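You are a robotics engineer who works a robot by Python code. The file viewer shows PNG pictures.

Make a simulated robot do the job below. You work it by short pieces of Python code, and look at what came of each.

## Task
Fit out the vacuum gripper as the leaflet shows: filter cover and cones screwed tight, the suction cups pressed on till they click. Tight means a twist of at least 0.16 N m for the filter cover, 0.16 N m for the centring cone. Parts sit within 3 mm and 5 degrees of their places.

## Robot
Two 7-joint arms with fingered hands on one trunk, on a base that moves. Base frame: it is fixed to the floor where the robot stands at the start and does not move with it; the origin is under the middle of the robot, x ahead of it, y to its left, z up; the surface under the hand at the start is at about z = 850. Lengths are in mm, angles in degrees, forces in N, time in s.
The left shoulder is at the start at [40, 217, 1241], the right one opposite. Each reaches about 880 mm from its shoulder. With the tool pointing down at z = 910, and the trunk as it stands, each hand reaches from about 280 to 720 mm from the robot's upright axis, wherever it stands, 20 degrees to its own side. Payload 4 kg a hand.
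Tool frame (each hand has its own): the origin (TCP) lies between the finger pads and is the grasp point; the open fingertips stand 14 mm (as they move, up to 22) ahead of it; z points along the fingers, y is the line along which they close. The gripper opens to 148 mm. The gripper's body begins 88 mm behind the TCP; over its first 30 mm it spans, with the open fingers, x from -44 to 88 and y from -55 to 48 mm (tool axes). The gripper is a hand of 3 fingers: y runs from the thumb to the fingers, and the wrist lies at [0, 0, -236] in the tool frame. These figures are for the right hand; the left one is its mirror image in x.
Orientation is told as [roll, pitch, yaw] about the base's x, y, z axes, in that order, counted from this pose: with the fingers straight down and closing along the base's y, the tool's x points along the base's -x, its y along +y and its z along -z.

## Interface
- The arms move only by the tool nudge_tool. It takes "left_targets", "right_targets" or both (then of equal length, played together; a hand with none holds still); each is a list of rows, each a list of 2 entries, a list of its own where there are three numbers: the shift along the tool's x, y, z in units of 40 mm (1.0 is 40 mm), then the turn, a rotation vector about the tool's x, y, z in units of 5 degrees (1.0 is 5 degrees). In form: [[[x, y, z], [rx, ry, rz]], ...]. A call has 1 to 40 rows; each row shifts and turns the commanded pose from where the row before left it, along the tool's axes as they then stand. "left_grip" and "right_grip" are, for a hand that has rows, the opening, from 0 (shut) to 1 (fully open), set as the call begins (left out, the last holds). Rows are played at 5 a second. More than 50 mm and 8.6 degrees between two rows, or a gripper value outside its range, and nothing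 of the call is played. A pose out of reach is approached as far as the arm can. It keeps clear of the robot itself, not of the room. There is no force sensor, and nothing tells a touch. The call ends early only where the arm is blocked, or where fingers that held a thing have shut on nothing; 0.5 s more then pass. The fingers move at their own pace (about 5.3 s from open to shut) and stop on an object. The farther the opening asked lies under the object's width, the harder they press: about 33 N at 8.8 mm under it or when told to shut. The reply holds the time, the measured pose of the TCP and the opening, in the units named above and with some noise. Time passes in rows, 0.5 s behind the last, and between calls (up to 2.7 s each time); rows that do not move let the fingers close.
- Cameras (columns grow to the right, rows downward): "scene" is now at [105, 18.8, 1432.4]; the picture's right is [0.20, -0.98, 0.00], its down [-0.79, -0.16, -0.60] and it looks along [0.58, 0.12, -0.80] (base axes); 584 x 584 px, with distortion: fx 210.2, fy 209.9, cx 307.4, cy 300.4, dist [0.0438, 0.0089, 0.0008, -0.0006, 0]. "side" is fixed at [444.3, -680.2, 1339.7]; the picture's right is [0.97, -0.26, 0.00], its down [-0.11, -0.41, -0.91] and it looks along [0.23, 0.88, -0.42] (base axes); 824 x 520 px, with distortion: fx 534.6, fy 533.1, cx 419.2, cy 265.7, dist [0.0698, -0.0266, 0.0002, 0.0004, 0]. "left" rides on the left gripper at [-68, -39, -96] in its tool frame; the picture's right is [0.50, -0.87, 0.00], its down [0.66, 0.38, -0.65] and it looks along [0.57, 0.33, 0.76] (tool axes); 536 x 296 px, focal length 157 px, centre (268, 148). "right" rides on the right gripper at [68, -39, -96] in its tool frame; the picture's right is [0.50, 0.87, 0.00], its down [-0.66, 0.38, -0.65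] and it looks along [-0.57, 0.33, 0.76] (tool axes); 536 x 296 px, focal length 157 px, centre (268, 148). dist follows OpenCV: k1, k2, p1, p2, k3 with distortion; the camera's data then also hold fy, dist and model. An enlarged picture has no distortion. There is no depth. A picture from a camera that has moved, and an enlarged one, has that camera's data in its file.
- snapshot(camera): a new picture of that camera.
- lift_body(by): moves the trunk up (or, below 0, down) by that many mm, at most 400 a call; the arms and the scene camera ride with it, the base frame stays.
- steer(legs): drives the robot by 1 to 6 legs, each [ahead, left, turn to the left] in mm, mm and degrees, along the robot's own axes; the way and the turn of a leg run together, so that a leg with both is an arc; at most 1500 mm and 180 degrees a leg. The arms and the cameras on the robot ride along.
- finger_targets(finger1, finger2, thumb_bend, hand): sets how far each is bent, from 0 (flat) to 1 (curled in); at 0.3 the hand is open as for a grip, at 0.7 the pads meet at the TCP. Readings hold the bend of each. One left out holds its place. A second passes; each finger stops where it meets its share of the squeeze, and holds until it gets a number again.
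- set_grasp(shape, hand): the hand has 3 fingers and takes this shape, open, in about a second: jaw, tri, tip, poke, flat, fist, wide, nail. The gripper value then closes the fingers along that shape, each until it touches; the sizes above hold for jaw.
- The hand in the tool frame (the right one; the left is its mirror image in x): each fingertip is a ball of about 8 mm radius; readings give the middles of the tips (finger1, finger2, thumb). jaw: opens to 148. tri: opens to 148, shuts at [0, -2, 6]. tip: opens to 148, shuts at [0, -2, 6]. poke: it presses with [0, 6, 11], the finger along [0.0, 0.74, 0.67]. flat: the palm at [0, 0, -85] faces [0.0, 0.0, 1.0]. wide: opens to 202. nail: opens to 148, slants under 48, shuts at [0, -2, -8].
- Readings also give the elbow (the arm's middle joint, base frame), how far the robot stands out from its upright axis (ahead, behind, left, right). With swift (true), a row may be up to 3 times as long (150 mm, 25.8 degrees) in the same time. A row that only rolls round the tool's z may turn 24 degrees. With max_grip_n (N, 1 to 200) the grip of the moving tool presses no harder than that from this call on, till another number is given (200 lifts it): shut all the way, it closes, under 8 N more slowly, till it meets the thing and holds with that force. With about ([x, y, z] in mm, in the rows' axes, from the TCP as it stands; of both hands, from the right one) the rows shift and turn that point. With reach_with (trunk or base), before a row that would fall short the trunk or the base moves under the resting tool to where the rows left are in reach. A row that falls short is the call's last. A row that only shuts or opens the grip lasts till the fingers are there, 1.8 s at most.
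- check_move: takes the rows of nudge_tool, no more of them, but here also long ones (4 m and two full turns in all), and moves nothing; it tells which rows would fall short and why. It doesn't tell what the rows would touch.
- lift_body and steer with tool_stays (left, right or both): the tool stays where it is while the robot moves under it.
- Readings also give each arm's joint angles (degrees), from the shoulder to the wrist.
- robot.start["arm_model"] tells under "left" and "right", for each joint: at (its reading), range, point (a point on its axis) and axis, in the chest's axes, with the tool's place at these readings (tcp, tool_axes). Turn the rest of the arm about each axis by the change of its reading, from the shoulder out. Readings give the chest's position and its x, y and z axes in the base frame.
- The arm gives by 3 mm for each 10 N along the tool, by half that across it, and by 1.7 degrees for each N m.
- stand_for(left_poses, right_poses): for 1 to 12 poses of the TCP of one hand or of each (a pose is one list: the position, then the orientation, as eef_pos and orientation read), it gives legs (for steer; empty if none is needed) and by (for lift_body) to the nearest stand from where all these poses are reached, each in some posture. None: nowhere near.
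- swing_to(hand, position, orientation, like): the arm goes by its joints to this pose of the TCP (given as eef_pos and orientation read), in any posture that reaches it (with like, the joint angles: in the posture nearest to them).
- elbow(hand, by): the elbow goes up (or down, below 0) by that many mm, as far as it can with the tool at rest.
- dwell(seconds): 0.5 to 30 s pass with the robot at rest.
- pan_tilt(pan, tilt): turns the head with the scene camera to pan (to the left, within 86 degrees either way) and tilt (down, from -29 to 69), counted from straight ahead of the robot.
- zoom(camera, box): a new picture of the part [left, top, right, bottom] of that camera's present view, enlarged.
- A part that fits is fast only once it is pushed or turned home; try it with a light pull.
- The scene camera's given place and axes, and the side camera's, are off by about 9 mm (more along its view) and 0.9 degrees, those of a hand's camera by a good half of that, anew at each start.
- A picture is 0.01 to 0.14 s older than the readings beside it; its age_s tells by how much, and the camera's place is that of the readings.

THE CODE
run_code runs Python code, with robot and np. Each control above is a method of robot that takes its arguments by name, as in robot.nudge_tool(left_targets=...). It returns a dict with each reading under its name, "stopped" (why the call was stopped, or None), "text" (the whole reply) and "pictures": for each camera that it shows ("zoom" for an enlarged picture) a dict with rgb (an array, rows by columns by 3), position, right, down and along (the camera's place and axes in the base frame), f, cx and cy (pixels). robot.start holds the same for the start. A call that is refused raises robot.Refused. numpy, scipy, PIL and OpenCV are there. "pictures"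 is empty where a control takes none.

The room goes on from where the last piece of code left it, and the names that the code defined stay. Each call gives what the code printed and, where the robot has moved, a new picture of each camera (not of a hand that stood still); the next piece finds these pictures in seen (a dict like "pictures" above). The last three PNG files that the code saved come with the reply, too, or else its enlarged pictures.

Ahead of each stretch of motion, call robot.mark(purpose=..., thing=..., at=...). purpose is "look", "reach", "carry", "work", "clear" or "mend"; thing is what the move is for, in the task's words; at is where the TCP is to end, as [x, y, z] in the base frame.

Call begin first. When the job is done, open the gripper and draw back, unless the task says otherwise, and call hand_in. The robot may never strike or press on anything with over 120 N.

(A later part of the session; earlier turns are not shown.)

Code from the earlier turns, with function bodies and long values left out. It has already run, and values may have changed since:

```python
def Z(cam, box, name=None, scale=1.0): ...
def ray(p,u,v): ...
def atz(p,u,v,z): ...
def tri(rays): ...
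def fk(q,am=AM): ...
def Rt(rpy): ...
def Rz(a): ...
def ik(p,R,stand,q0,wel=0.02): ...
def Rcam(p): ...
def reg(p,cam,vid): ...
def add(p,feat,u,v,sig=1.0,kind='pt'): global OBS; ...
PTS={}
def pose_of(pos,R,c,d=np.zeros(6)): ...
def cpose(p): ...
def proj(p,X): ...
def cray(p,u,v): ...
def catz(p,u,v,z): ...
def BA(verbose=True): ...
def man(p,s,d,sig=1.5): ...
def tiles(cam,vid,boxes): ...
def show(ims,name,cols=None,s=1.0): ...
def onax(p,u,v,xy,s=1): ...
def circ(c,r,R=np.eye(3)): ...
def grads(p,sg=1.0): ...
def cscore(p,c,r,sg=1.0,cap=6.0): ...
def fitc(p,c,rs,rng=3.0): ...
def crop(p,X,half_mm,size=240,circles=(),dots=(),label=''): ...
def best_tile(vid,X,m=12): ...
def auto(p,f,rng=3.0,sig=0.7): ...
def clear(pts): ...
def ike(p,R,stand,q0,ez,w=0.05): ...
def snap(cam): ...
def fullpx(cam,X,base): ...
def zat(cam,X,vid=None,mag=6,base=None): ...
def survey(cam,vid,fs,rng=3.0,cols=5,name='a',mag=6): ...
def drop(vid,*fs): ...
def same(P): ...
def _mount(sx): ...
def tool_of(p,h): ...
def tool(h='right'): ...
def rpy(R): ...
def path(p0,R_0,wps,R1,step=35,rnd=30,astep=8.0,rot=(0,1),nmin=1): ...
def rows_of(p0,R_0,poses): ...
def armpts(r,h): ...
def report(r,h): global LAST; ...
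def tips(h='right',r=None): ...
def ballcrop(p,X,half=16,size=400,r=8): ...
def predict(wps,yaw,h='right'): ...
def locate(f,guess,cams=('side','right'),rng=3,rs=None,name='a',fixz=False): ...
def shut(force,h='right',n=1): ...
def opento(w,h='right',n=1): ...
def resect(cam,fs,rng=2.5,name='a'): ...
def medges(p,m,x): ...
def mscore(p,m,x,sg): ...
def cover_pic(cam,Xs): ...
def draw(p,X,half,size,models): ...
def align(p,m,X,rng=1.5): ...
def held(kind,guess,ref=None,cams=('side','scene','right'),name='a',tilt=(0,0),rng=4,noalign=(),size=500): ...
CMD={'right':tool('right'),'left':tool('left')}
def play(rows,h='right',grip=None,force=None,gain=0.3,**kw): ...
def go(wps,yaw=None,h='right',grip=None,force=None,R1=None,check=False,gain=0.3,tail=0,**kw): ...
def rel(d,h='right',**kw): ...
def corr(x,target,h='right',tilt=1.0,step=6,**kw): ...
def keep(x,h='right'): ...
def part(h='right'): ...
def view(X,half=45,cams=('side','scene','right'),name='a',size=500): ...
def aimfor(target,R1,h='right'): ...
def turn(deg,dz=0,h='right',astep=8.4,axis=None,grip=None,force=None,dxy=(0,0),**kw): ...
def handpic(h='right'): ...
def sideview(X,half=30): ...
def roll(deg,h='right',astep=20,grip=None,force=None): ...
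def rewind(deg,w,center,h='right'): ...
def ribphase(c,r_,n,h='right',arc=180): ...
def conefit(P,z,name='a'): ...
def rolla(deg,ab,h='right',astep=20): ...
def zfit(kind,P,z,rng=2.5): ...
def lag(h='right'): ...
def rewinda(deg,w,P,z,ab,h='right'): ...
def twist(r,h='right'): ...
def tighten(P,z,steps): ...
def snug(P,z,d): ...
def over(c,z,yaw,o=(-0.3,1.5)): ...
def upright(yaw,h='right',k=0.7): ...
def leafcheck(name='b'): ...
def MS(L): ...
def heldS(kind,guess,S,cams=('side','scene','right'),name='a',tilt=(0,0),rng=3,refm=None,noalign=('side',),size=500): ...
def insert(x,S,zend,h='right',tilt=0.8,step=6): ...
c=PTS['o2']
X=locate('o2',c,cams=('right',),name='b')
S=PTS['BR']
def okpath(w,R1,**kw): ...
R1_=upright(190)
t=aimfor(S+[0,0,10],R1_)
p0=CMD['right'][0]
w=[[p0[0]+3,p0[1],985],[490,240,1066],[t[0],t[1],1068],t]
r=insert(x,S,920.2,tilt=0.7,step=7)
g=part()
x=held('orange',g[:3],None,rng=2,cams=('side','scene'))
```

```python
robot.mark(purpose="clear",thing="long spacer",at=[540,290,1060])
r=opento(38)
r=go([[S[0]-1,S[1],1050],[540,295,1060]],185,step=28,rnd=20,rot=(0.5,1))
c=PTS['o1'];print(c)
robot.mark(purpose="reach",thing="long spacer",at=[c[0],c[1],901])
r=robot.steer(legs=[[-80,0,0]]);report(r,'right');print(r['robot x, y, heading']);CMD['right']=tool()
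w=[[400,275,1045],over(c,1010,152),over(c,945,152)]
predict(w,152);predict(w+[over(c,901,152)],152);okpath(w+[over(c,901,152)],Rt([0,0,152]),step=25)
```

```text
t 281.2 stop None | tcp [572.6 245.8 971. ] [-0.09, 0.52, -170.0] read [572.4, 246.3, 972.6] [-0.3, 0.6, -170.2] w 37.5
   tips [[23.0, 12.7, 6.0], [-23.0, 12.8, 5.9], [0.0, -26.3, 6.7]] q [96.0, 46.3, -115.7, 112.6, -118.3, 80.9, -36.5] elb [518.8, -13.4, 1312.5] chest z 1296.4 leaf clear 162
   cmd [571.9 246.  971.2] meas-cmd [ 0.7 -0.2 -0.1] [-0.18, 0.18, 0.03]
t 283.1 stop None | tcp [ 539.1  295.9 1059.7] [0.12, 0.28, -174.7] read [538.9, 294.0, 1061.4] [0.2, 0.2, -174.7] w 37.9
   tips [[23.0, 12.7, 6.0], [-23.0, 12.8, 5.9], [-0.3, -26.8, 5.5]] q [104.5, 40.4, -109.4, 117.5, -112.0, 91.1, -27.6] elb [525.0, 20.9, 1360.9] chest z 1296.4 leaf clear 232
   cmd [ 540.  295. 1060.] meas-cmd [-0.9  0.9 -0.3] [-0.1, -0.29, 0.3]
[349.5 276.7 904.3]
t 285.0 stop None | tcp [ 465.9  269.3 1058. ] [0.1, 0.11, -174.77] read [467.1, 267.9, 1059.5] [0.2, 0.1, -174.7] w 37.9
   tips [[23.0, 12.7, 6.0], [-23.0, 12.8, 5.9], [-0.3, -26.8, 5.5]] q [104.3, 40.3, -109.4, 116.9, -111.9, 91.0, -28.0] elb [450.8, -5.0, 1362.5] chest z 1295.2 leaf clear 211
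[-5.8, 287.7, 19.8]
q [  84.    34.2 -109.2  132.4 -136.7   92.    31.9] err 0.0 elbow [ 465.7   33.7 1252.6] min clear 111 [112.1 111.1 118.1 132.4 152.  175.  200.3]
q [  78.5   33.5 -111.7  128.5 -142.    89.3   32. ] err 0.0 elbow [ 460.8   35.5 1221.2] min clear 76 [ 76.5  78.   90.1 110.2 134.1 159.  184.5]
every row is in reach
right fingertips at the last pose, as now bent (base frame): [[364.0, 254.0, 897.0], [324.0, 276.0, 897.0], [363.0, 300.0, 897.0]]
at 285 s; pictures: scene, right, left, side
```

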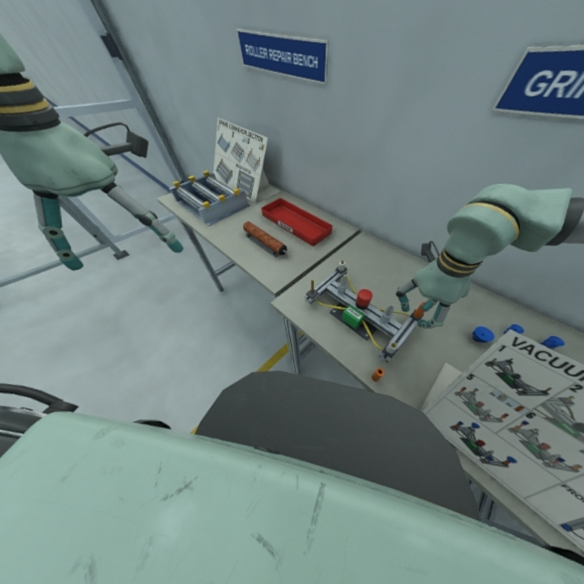

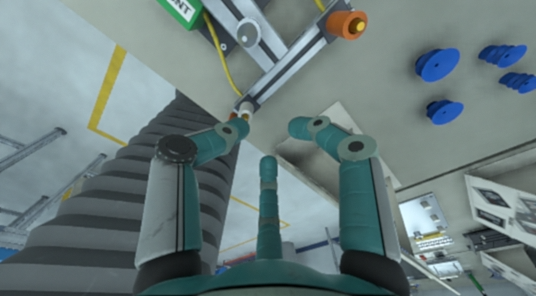

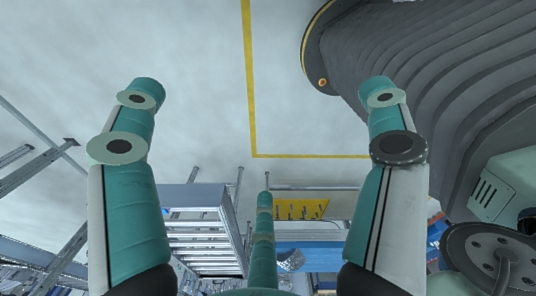

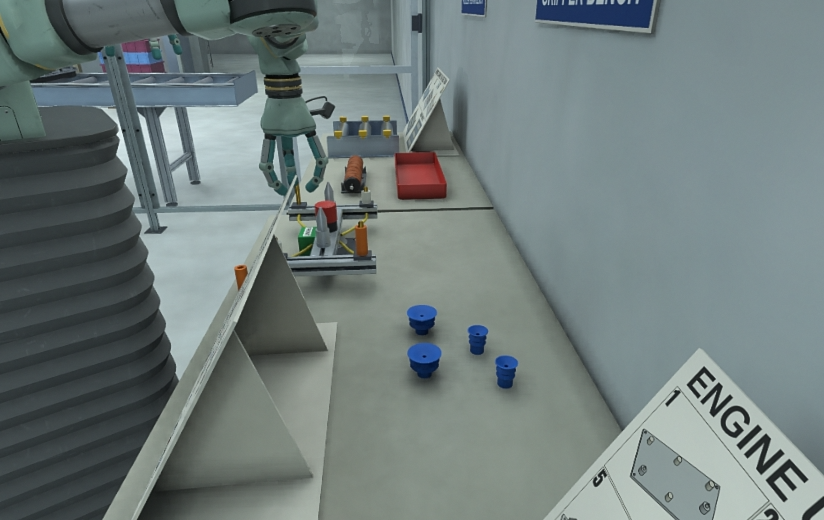

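```python
r=go(w,152,step=25,rnd=20,rot=(0,0.7))
r=robot.elbow(hand='right',by=75);report(r,'right')
predict([over(c,901,152)],152)
X=locate('o1',c,cams=('right','side','scene'))
print(tips()-c)
```

```text
t 287.8 stop None | tcp [349.9 276.9 943.6] [0.05, 0.14, 152.11] read [350.2, 276.6, 947.1] [0.1, 0.2, 152.2] w 37.9
   tips [[23.0, 12.7, 6.0], [-23.0, 12.8, 5.9], [-0.3, -26.8, 5.5]] q [84.7, 34.5, -110.1, 133.4, -136.9, 91.6, 32.7] elb [464.1, 31.0, 1257.1] chest z 1295.2 leaf clear 114
   cmd [350.4 277.9 945. ] meas-cmd [-0.6 -1.  -1.4] [-0.11, -0.1, 0.11]
t 288.9 stop None | tcp [349.7 277.1 943.8] [0.05, 0.17, 152.07] read [350.1, 276.8, 947.4] [0.1, 0.2, 152.1] w 37.9
   tips [[23.0, 12.7, 6.0], [-23.0, 12.8, 5.9], [-0.3, -26.8, 5.5]] q [99.2, 27.6, -128.5, 133.5, -128.8, 70.7, 46.7] elb [469.7, 69.1, 1328.3] chest z 1296.4 leaf clear 157
q [  92.7   26.1 -130.7  128.3 -133.9   68.5   47.7] err 0.0 elbow [ 472.1   81.1 1293.4] min clear 120 [126.5 119.9 121.5 130.9 146.5 165.3 184.5]
   right [350.4 276.4 904.3] r 10.9 s 1.29
   side [349.5 276.7 904.3] r 10.9 s 1.56
   scene [349.1 277.2 904.3] r 10.8 s 0.57
   o1 [349.6 276.8 903.9] [0.6, 0.4, 0.4]
[[ 14.6 -21.6  33.6]
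 [-26.1  -0.1  33.6]
 [ 12.5  24.2  34. ]]
at 289 s; pictures: scene, right, side, a.png
```

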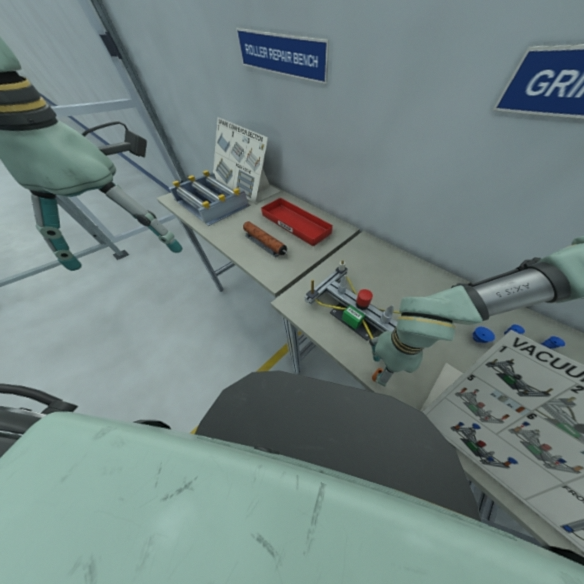

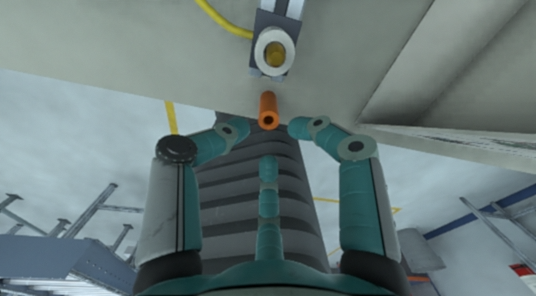

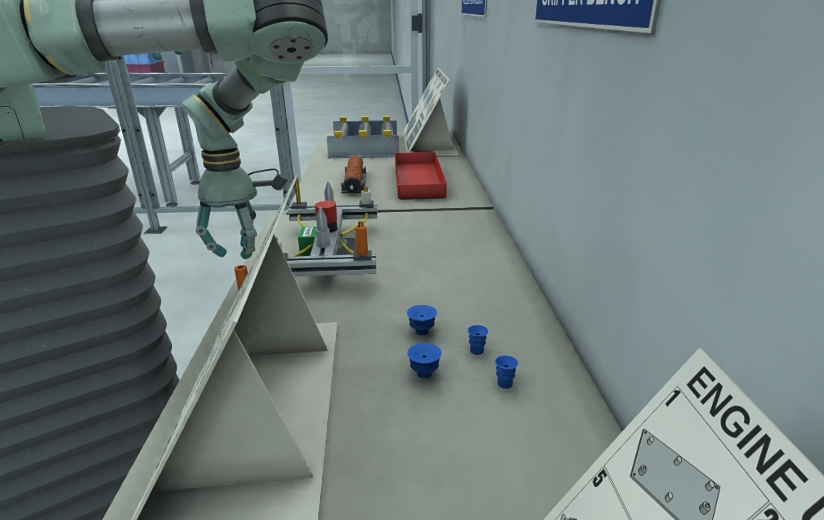

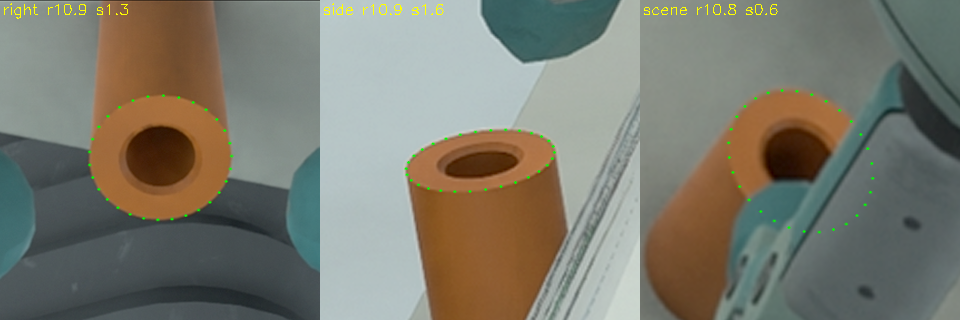

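```python
r=go([over(c,901.5,152)],152,step=11)
X=locate('o1',c,cams=('right',),name='b')
S=PTS['FL']
if np.linalg.norm(X-c)<2.8 and not r['stopped']:
    r=shut(10)
    x=held('orange',c-[0,0,55.2],None,rng=2,cams=('side','right'),name='c')
    if 15<r['right_gripper_width']<23 and np.abs(x[3:]).max()<4:
        x[3:]*=0.5;keep(x)
        R1_=upright(152);t=aimfor(S+[0,0,10],R1_);p0=CMD['right'][0]
        w=[[p0[0],p0[1],990],[400,420,1066],[t[0],t[1],1070],t]
        if okpath(w+[t-[0,0,75]],R1_,step=36):
            robot.mark(purpose="carry",thing="long spacer",at=[S[0],S[1],972])
            r=go(w,R1=R1_,step=36,rnd=25,tail=10,rot=(0.4,0.95))
            g=part();x=heldS('orange',g[:3],S,tilt=g[3:])
```

```text
t 290.5 stop None | tcp [350.1 276.  904. ] [0.16, 0.13, 152.14] read [352.3, 275.9, 904.6] [0.1, 0.2, 152.1] w 37.9
   tips [[23.0, 12.7, 6.0], [-23.0, 12.8, 5.9], [-0.3, -26.8, 5.5]] q [94.0, 26.2, -131.5, 129.7, -134.1, 68.3, 48.8] elb [473.6, 82.4, 1301.7] chest z 1295.1 leaf clear 123
   cmd [350.4 277.9 901.5] meas-cmd [-0.4 -1.9  2.5] [-0.2, -0.04, 0.14]
   right [347.9 275.5 904.3] r 11.1 s 1.28
t 291.9 stop None | tcp [350.1 275.8 903.8] [0.15, 0.14, 152.15] read [352.4, 275.7, 904.5] [0.1, 0.2, 152.2] w 18.1
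   tips [[14.5, 8.2, 6.1], [-13.3, 8.3, 5.7], [0.6, -17.0, 5.2]] q [94.0, 26.2, -131.5, 129.7, -134.1, 68.3, 48.8] elb [472.2, 80.1, 1302.1] chest z 1295.1 leaf clear 123
   cmd [350.3 277.3 902.2] meas-cmd [-0.2 -1.5  1.6] [-0.14, -0.04, 0.11]
   orange bottom [352.32, 276.25, 851.15] tilt [0.71, -0.98] scores [0.65, 0.81] 
every row is in reach
right fingertips at the last pose, as now bent (base frame): [[481.0, 558.0, 968.0], [457.0, 571.0, 968.0], [481.0, 587.0, 969.0]]
t 295.9 stop None | tcp [ 471.8  573.3 1047.4] [0.12, 0.09, 152.1] read [474.8, 572.9, 1049.0] [0.1, 0.2, 152.2] w 17.9
   tips [[14.5, 8.2, 6.1], [-12.9, 7.5, 6.0], [0.6, -17.0, 5.2]] q [101.3, -10.7, -116.0, 57.2, -90.4, 87.3, -6.0] elb [404.3, 301.8, 1355.5] chest z 1296.9 leaf clear 293
   cmd [ 472.5  572.2 1046.3] meas-cmd [-0.7  1.1  1.1] [0.14, -0.36, 0.11]
  ref scene [-0.44, 0.14] 1.83;  ref right [-0.12, 0.56] 1.08;
   orange rel [-0.35, 2.92, 10.19] tilt [0.84, -0.24] free tilt [0.88, -0.42] shifts [-0.1 -0.1 -0.1 -0.   0.  -0.1] scores [1.43, 1.52, 1.31]
at 296 s; pictures: scene, right, side, b.png, c.png, a.png
```

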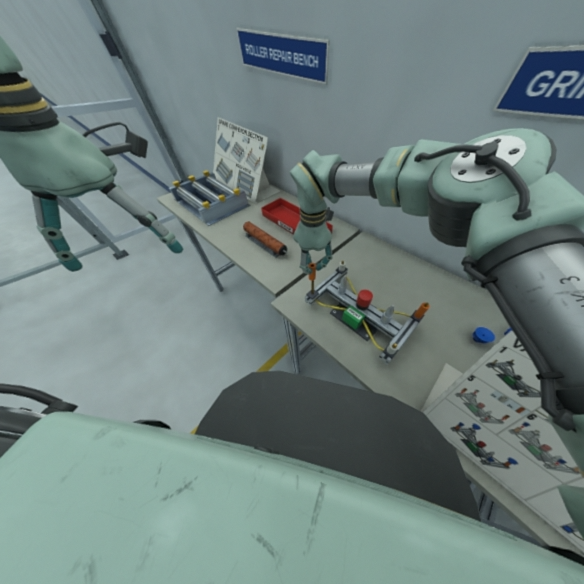

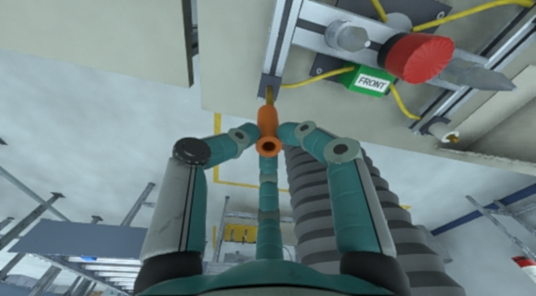

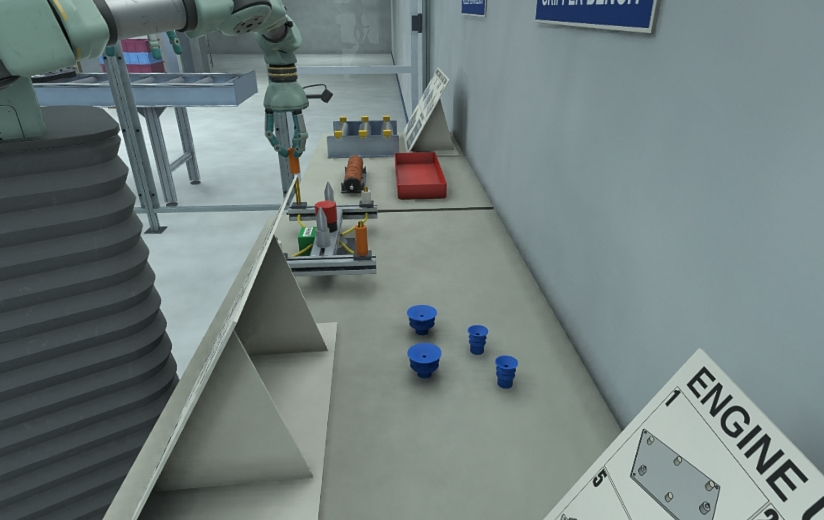

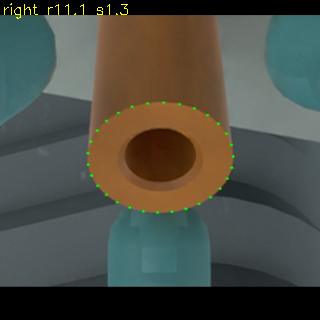

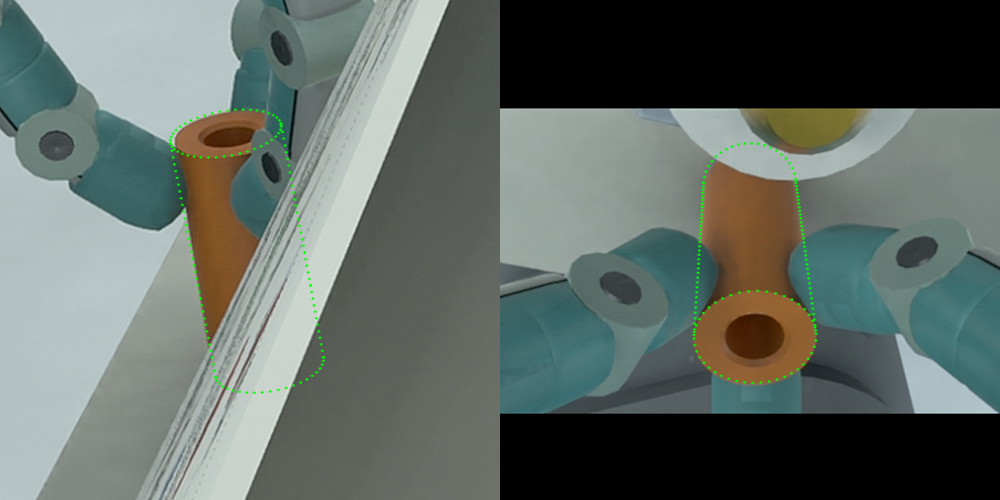

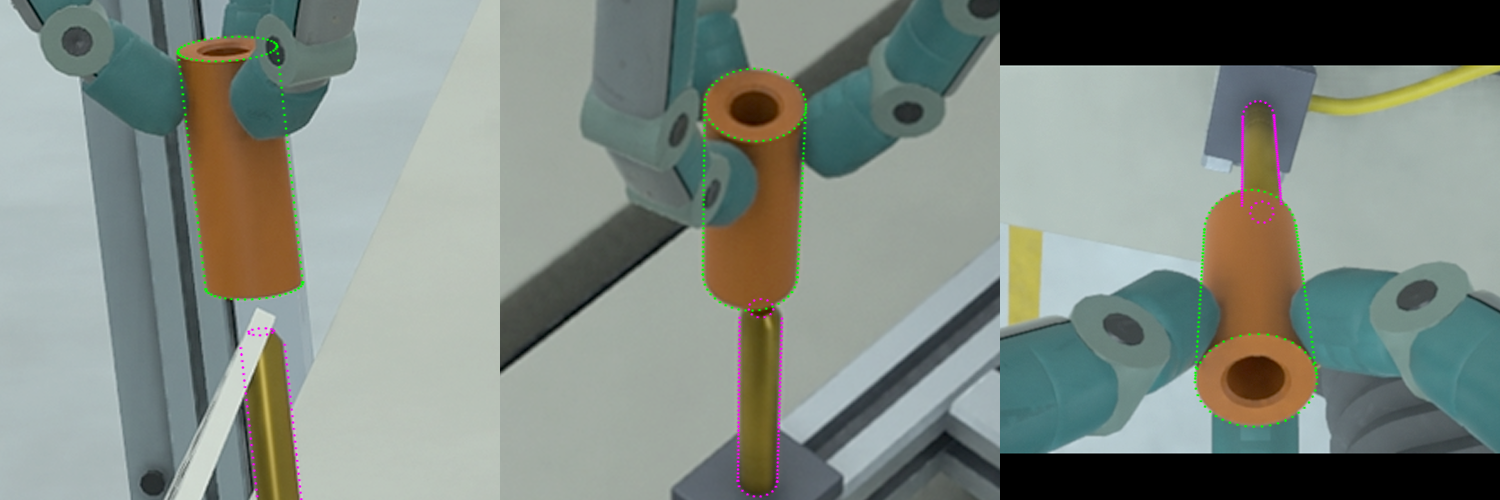

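```python
r=insert(x,S,920.2,tilt=0.8,step=7)
g=part();x=held('orange',g[:3],None,rng=2,cams=('side','scene'));print(x[:3]-S)
p=zat('side',PTS['s2']-[0,0,18]);q=zat('side',PTS['B2']-[0,0,18]);show([crop(p,PTS['s2']-[0,0,19],32,640),crop(q,PTS['B2']-[0,0,19],32,640)],'b')
```

```text
t 300.1 stop None | tcp [472.2 570.1 973. ] [1.08, -0.29, 152.13] read [474.0, 569.2, 973.8] [1.1, -0.3, 152.2] w 17.4
   tips [[14.5, 8.2, 6.1], [-12.9, 7.5, 6.0], [0.2, -16.6, 5.8]] q [93.0, -12.0, -118.5, 53.3, -92.4, 82.6, -5.4] elb [405.9, 314.4, 1305.1] chest z 1296.9 leaf clear 265
   cmd [473.  570.3 971.4] meas-cmd [-0.7 -0.2  1.6] [0.14, 0.2, 0.1]
   orange bottom [473.44, 571.27, 919.91] tilt [0.16, -0.18] scores [1.06, 1.29] 
[ -0.8   0.3 -65.3]
at 300 s; pictures: scene, right, side, a.png, b.png
```

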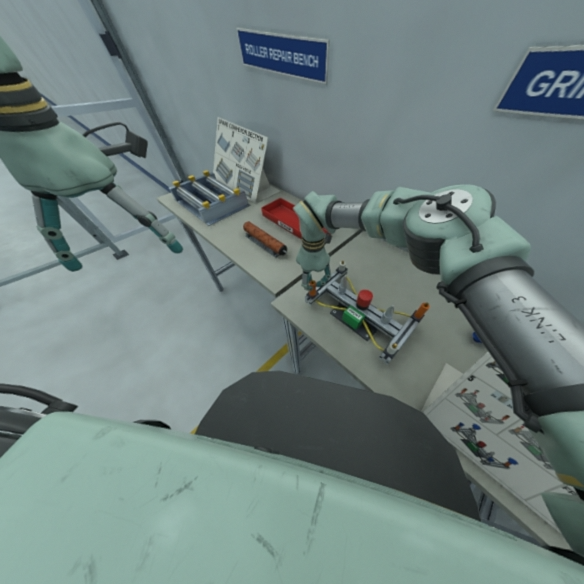

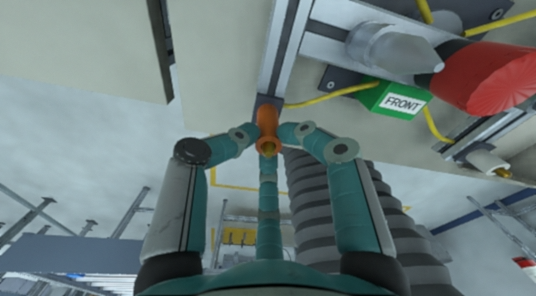

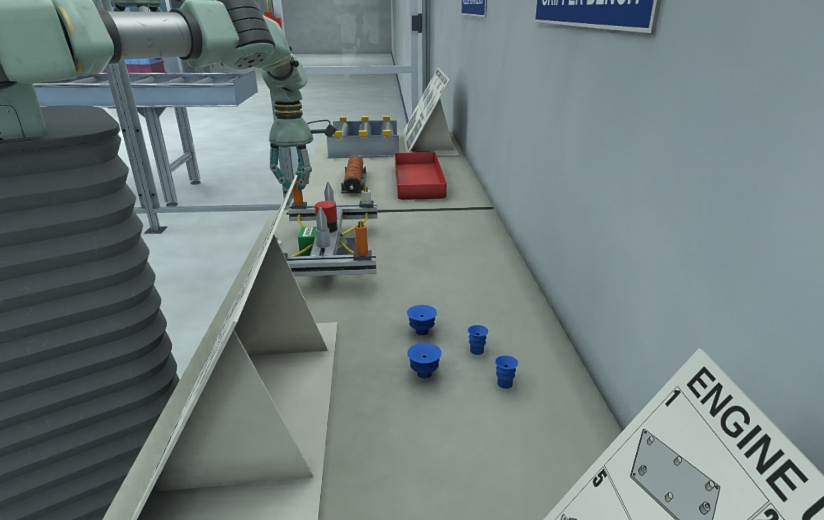

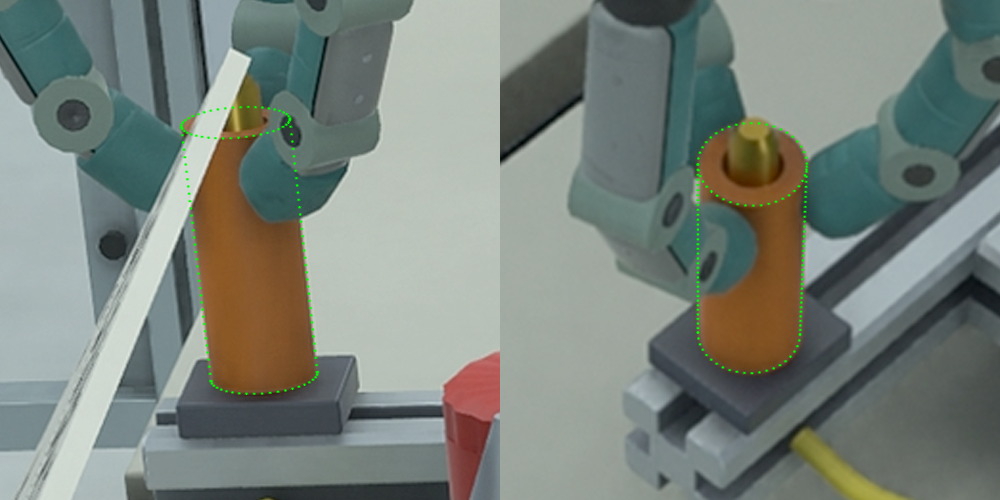

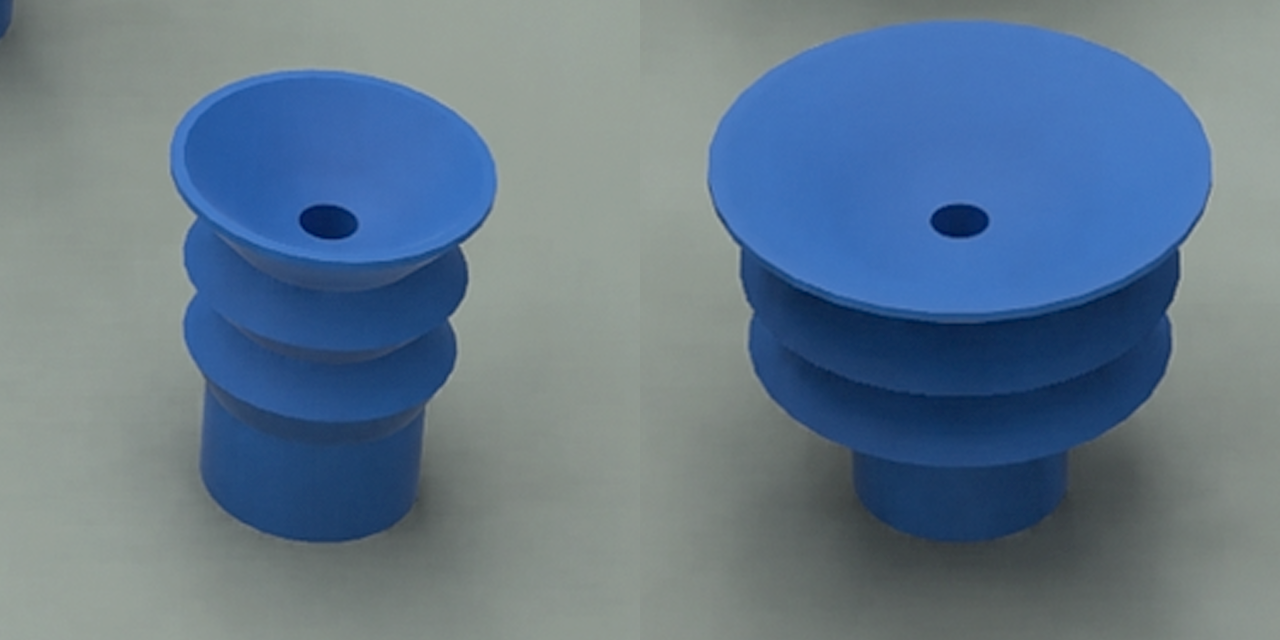

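```python
robot.mark(purpose="clear",thing="long spacer",at=[490,520,1065])
r=opento(38)
r=go([[S[0]-1,S[1],1060],[490,520,1065]],156,step=28,rnd=20,rot=(0.4,1),grip=52)
c=PTS['s1'];print(c)
robot.mark(purpose="reach",thing="small suction cup",at=[c[0],c[1],876])
r=robot.steer(legs=[[80,-2,0]]);report(r,'right');print(r['robot x, y, heading']);CMD['right']=tool()
w=[[680,250,1065],over(c,1000,190),over(c,912,190)]
predict(w+[over(c,876,190)],190)
if okpath(w+[over(c,876,190)],Rt([0,0,190]),step=42) and not r['stopped']:
    r=go(w,190,step=42,rnd=50,tail=15,rot=(0,0.8))
    X=locate('s1',c,cams=('right','side'))
```

```text
t 301.3 stop None | tcp [472.2 570.8 971.3] [1.17, -0.36, 152.21] read [472.8, 570.3, 974.7] [1.2, -0.3, 152.2] w 36.6
   tips [[24.0, 12.8, 5.4], [-22.4, 13.6, 6.1], [-0.2, -27.2, 6.5]] q [93.1, -12.0, -118.5, 53.3, -92.3, 82.7, -5.5] elb [405.9, 314.4, 1305.1] chest z 1296.9 leaf clear 265
   cmd [473.  570.3 971.4] meas-cmd [-0.8  0.5 -0.1] [0.09, 0.31, 0.18]
t 303.4 stop None | tcp [ 489.   519.3 1066. ] [-0.17, 0.01, 155.98] read [488.3, 519.4, 1066.6] [-0.1, 0.0, 156.0] w 50.8
   tips [[29.7, 17.3, 5.3], [-29.7, 16.7, 5.7], [-0.3, -34.9, 6.2]] q [104.9, -1.1, -115.5, 69.9, -91.1, 85.3, -6.9] elb [427.4, 249.8, 1379.9] chest z 1296.9 leaf clear 285
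   cmd [ 490.  520. 1065.] meas-cmd [-1.  -0.7  1. ] [0.15, -0.08, -0.02]
[710.4 -20.4 887.2]
t 306.0 stop stopped in leg 1: the robot was blocked; the commanded pose is now the measured one | tcp [ 552.4  539.4 1064. ] [-0.1, -0.16, 155.87] read [553.3, 538.4, 1064.7] [-0.1, 0.0, 155.9] w 50.8
   tips [[29.7, 17.3, 5.3], [-29.7, 16.7, 5.7], [-0.3, -34.9, 6.2]] q [104.7, -1.0, -115.6, 69.6, -91.1, 85.3, -7.1] elb [491.1, 269.9, 1375.9] chest z 1298.0 leaf clear 269
[55.5, 305.8, 19.8]
q [  86.1   54.2 -127.7   59.3  -85.6   63.6  -98.4] err 0.0 elbow [ 481.9  -67.5 1264.7] min clear 157 [169.5 177.3 189.3 204.7 222.8 243.  264.9]
every row is in reach
right fingertips at the last pose, as now bent (base frame): [[744.0, -31.0, 871.0], [686.0, -41.0, 871.0], [706.0, 14.0, 871.0]]
at 306 s; pictures: scene, right, left, side
```

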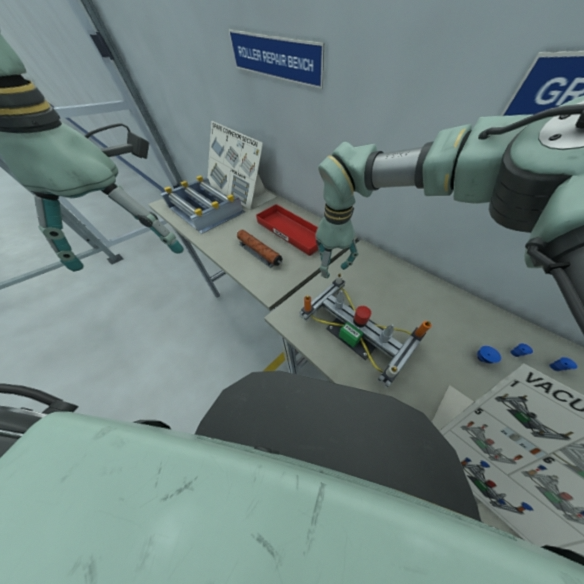

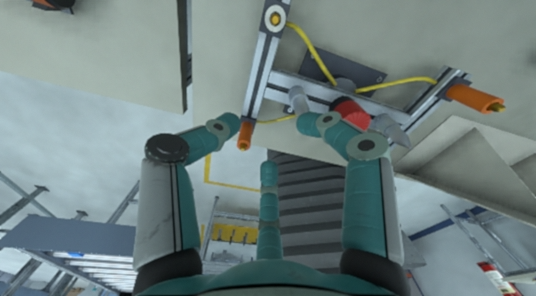

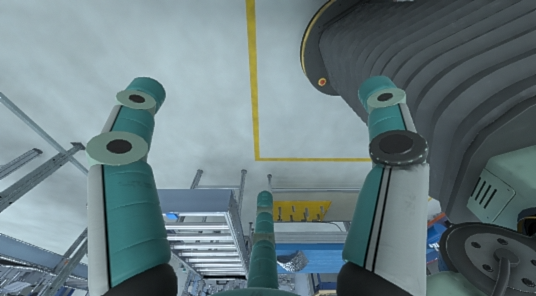

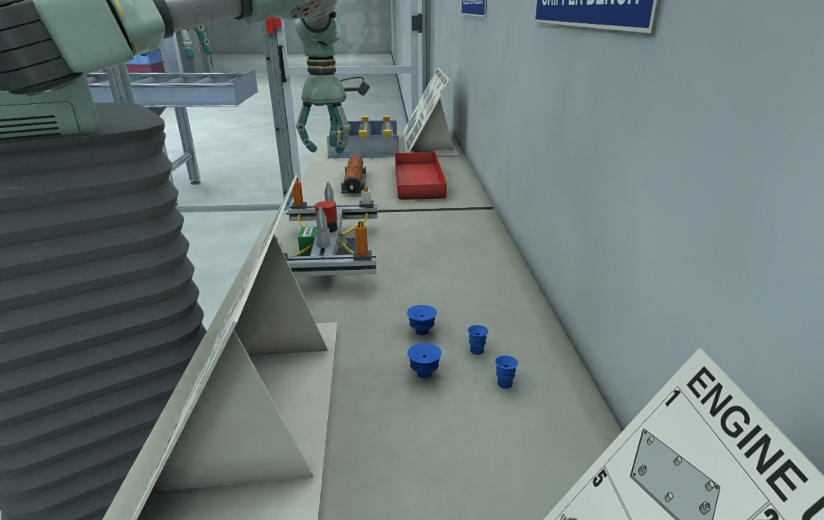

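```python
print(r['text'][:200])
for f in ('s1','s2','B1','B2'): print(f,locate(f,PTS[f],cams=('side',),name=None)-PTS[f])
x=held('orange',[574.2,246,919.4],None,rng=1,cams=('side','scene'),name=None);x=held('orange',[474.2,571,919.4],None,rng=1,cams=('side','scene'),name=None)
leafcheck('b')
for tg in ([720.7,-108,876],[631,540.6,962],[631,540.6,1050]):
    w=[[tg[0],tg[1],1060],tg];predict(w,195);okpath(w,Rt([0,0,195]),step=45)
show([Z('scene',[240,290,340,400])['rgb'],Z('right',[150,150,330,270])['rgb']],'a')
```

```text
time: 306.0
left_eef_pos: [250.9, 790.0, 1245.0]
left_orientation: [-0.3, 0.2, 19.9]
left_gripper_width: 148.0
left_shape: jaw
left_bend: [0.3, 0.3, 0.3]
left_fingertips: [[-70.9, 40.8, 5.1], [70.5, 4
   side [710.5 -20.3 887.2] r 15.9 s 1.58
s1 [0. 0. 0.]
   side [ 720.8 -108.   887.2] r 15.9 s 1.55
s2 [ 0.1 -0.   0. ]
   side [640.7  55.9 887.2] r 24.9 s 1.59
B1 [0. 0. 0.]
   side [614.8 -56.  887.2] r 24.9 s 1.49
B2 [-0.  -0.1  0. ]
   orange bottom [573.54, 246.0, 919.13] tilt [0.01, 0.06] scores [1.43, 1.64] 
   orange bottom [473.5, 571.23, 919.24] tilt [0.44, -0.21] scores [1.54, 1.61] 
q [  80.4   54.5 -127.    39.7  -74.7   68.7 -126.8] err 0.0 elbow [ 476.7  -70.7 1242.5] min clear 135 [162.3 176.1 194.1 215.2 238.5 263.5 289.7]
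every row is in reach
right fingertips at the last pose, as now bent (base frame): [[755.0, -117.0, 871.0], [698.0, -133.0, 871.0], [713.0, -76.0, 871.0]]
q [  87.8   -9.9 -120.    32.9  -90.6   86.   -70.5] err 0.0 elbow [ 471.3  323.  1269.7] min clear 228 [301.6 323.6 347.  371.6 397.2 423.6 450.7]
every row is in reach
right fingertips at the last pose, as now bent (base frame): [[665.0, 531.0, 957.0], [608.0, 516.0, 957.0], [623.0, 573.0, 957.0]]
q [  97.6   -7.6 -119.    39.5  -89.2   92.7  -70.7] err 0.0 elbow [ 478.8  310.9 1331.5] min clear 256 [336.7 356.6 378.  400.8 424.8 449.6 475.2]
every row is in reach
right fingertips at the last pose, as now bent (base frame): [[665.0, 531.0, 1045.0], [608.0, 516.0, 1045.0], [623.0, 573.0, 1045.0]]
at 306 s; pictures: scene, side, b.png, a.png
```

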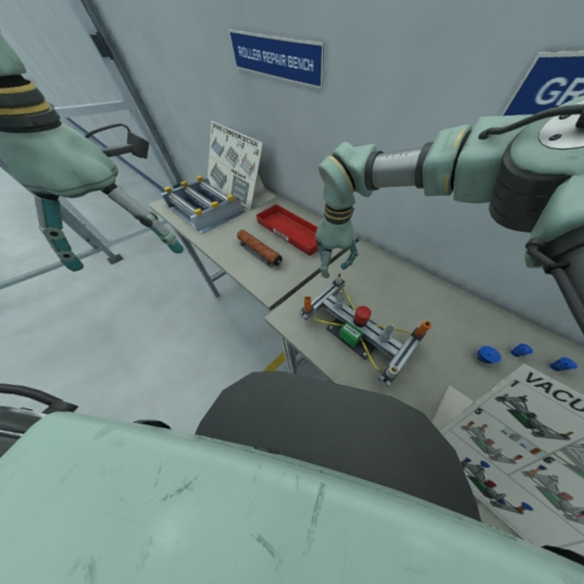

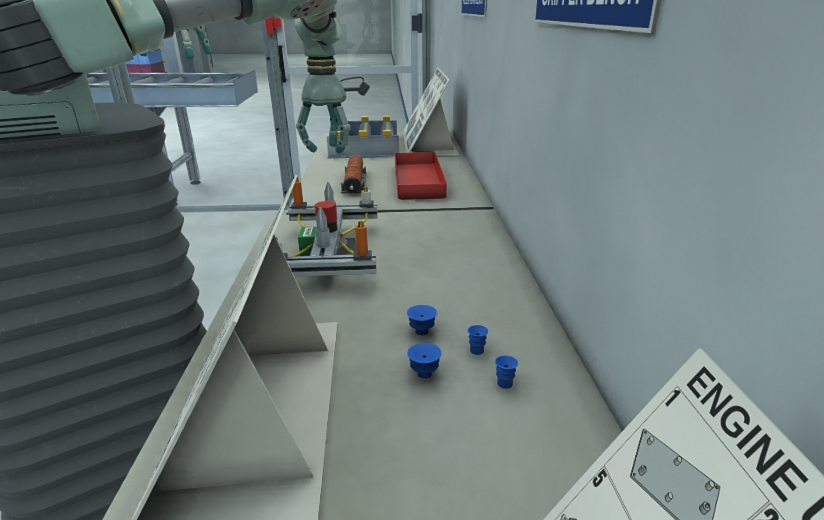

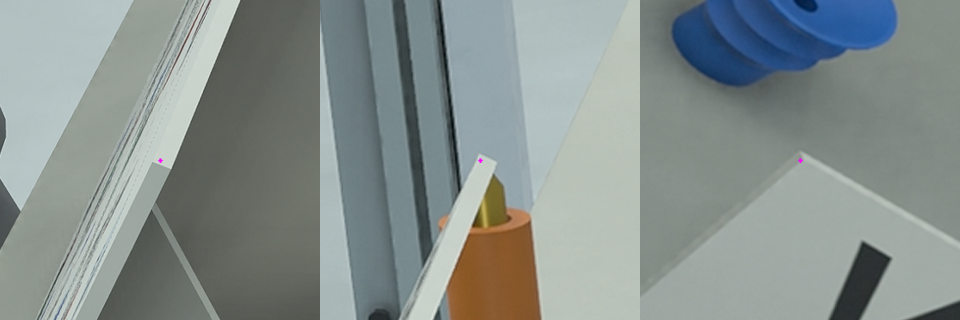

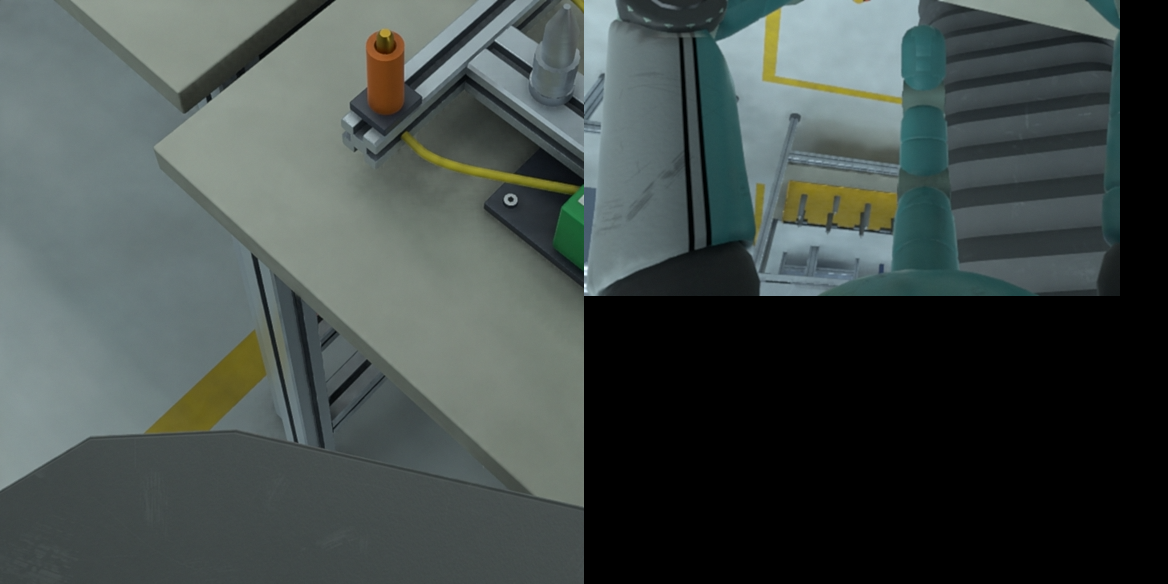

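```python
w=[[680,250,1065],over(c,1000,190),over(c,912,190)]
r=go(w,190,step=42,rnd=50,tail=15,rot=(0,0.8))
X=locate('s1',c,cams=('right','side'),name='b')
if np.linalg.norm(X-c)<2.5:
    r=go([over(c,876.3,190)],190,step=10,grip=46)
    X=locate('s1',c,cams=('right','side'),name='b')
    if np.linalg.norm(X-c)<2.5:
        r=shut(25)
        x=held('small',c-[0,0,38],None,rng=2,cams=('side','right'))
```

```text
t 311.4 stop None | tcp [711.8 -19.3 912.4] [-0.21, 0.03, -170.12] read [712.0, -19.2, 913.3] [-0.3, 0.0, -170.2] w 50.8
   tips [[29.7, 17.3, 5.3], [-29.7, 16.7, 5.7], [-0.3, -34.9, 6.2]] q [89.3, 58.5, -121.5, 64.9, -95.1, 71.4, -96.9] elb [468.2, -87.8, 1280.9] chest z 1297.1 leaf clear 168
   cmd [710.5 -18.8 912. ] meas-cmd [ 1.3 -0.5  0.4] [0.21, 0.0, -0.11]
   right [711.1 -21.  887.2] r 16.0 s 1.31
   side [710.7 -20.5 887.2] r 15.8 s 1.14
   s1 [710.9 -20.8 887.3] [0.3, 0.3]
t 312.9 stop None | tcp [712.  -19.9 875.5] [-0.22, 0.0, -170.16] read [712.0, -20.5, 877.6] [-0.3, 0.0, -170.2] w 47.0
   tips [[26.5, 15.7, 6.5], [-27.1, 15.4, 5.7], [-0.2, -31.7, 6.1]] q [83.2, 56.2, -119.7, 60.2, -92.5, 67.5, -98.0] elb [473.0, -81.7, 1257.0] chest z 1297.1 leaf clear 147
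   cmd [710.5 -18.8 876.3] meas-cmd [ 1.5 -1.1 -0.8] [0.22, 0.04, -0.16]
   right [710.9 -20.8 887.2] r 15.9 s 1.25
   side [710.9 -20.9 887.2] r 15.6 s 1.26
   s1 [710.9 -20.9 887.2] [0.0, 0.0]
t 314.7 stop None | tcp [711.9 -20.  875.5] [-0.2, 0.03, -170.15] read [711.9, -20.6, 877.5] [-0.3, 0.0, -170.2] w 25.4
   tips [[17.8, 9.5, 5.4], [-15.4, 9.7, 4.8], [-0.5, -18.1, 6.2]] q [83.2, 56.2, -119.7, 60.3, -92.5, 67.4, -97.9] elb [473.0, -81.7, 1257.0] chest z 1297.1 leaf clear 147
   cmd [710.9 -19.2 876.1] meas-cmd [ 0.9 -0.8 -0.5] [0.14, -0.01, -0.1]
   small bottom [712.02, -19.88, 850.94] tilt [0.16, 0.86] scores [0.98, 0.82]
at 315 s; pictures: scene, right, side, b.png, a.png
```

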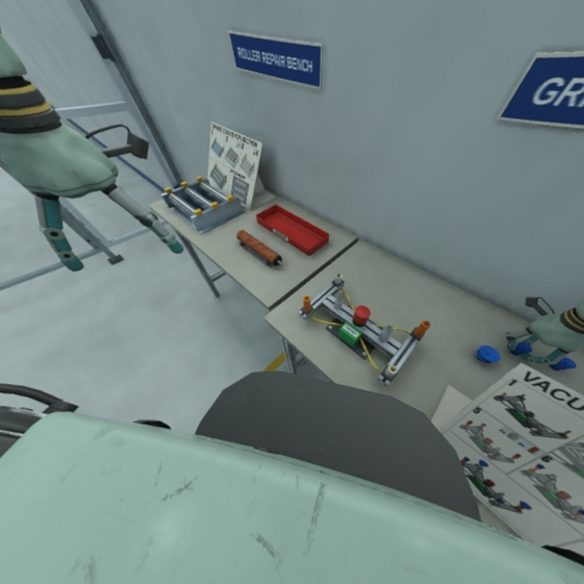

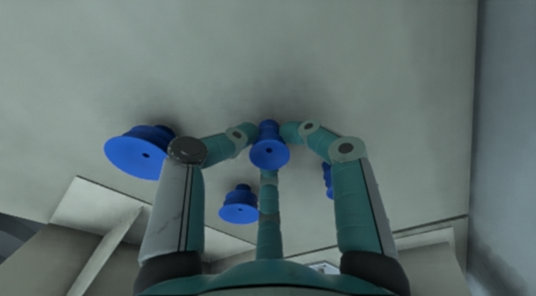

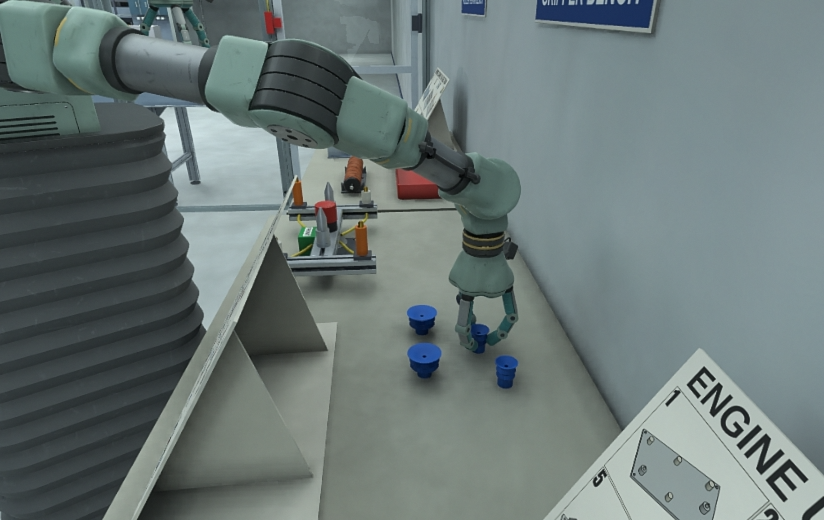

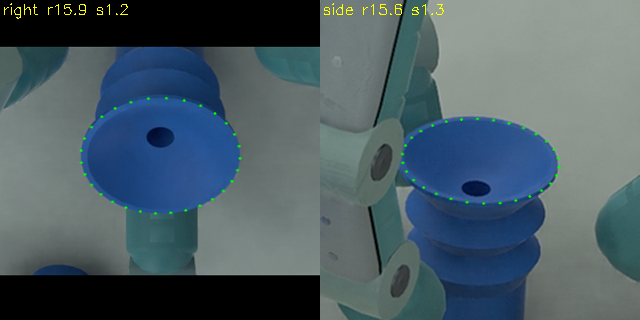

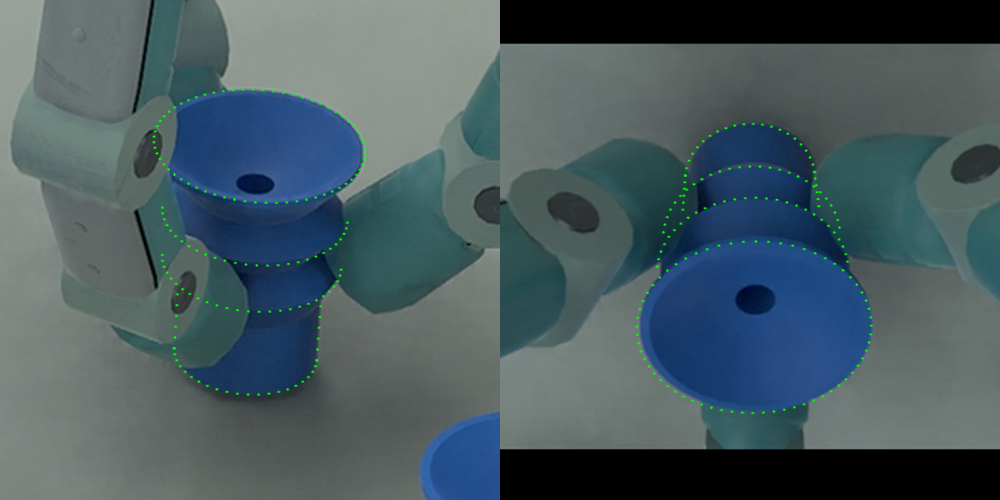

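```python
keep(x);SPC={}
for f in ('FL','FR','BL','BR'):
    S=PTS[f];p=zat('scene',S);a,ra,sa=fitc(p,S,[2.9],1.5);b,rb,sb=fitc(p,S-[0,0,10.6],[11],2);SPC[f]=np.r_[np.clip((b-a)[:2],-.5,.5),0];print(f,a-S,(b-a)[:2],ra,rb)
def MSP(S):
    L=S[2]-919.4;return dict(rings=[(-10.6,11,'full'),(-L,11,'front')],sides=[(-L,11,-11,11)],r=11)
def heldC(kind,f,cams=('side','scene','right'),dz=0,**kw):
    g=part();S=PTS[f];x=heldS(kind,g[:3]+[0,0,dz],S+SPC[f],cams=cams,tilt=g[3:],refm=MSP(S),**kw);print('   to stem',np.round(x[:3]-S,2).tolist());return x
S=PTS['FL']
R1_=upright(208);t=aimfor(S+[0,0,10],R1_);p0=CMD['right'][0]
w=[[p0[0],p0[1],990],[650,250,1070],[t[0],t[1],1070],t]
if okpath(w+[t-[0,0,35]],R1_,step=42):
    robot.mark(purpose="carry",thing="small suction cup",at=[S[0],S[1],1000])
    r=go(w,R1=R1_,step=42,rnd=30,tail=12,rot=(0.3,0.9))
    x=heldC('small','FL')
```

```text
FL [-0.6  0.   0. ] [-0.5 -0.2] 2.5703049840193533 10.91771859515067
FR [-0.5  0.   0. ] [-0.3  0.5] 2.8844131264215367 11.017287286279826
BL [-2.7 -0.8  0. ] [2.7 0.5] 4.717885995495906 11.048958132474128
BR [-0.4  0.2  0. ] [-0.8 -0. ] 2.9122893859865 10.873175665995786
every row is in reach
right fingertips at the last pose, as now bent (base frame): [[491.0, 571.0, 979.0], [463.0, 554.0, 979.0], [464.0, 586.0, 979.0]]
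t 320.8 stop None | tcp [ 471.   570.4 1017.3] [0.32, 0.8, -151.84] read [472.1, 570.4, 1018.6] [0.2, 0.9, -151.8] w 25.7
   tips [[16.1, 9.4, 3.8], [-16.2, 9.4, 5.2], [0.0, -18.5, 5.4]] q [98.2, -5.5, -110.1, 78.4, -103.0, 84.7, -42.0] elb [483.8, 299.0, 1335.9] chest z 1298.1 leaf clear 256
   cmd [ 472.7  571.3 1020.3] meas-cmd [-1.7 -0.9 -3. ] [-0.03, -0.27, 0.16]
  ref scene [-0.28, -0.02] 1.19;  ref right [0.13, 0.53] 1.33;
   small rel [-1.86, -0.04, 7.35] tilt [-0.64, -0.95] free tilt [-0.42, -0.97] shifts [-0.2 -0.1  0.   0.1  0.1 -0.1] scores [1.07, 0.99, 1.0]
   to stem [-2.33, -0.29, 7.35]
at 321 s; pictures: scene, right, side, a.png
```

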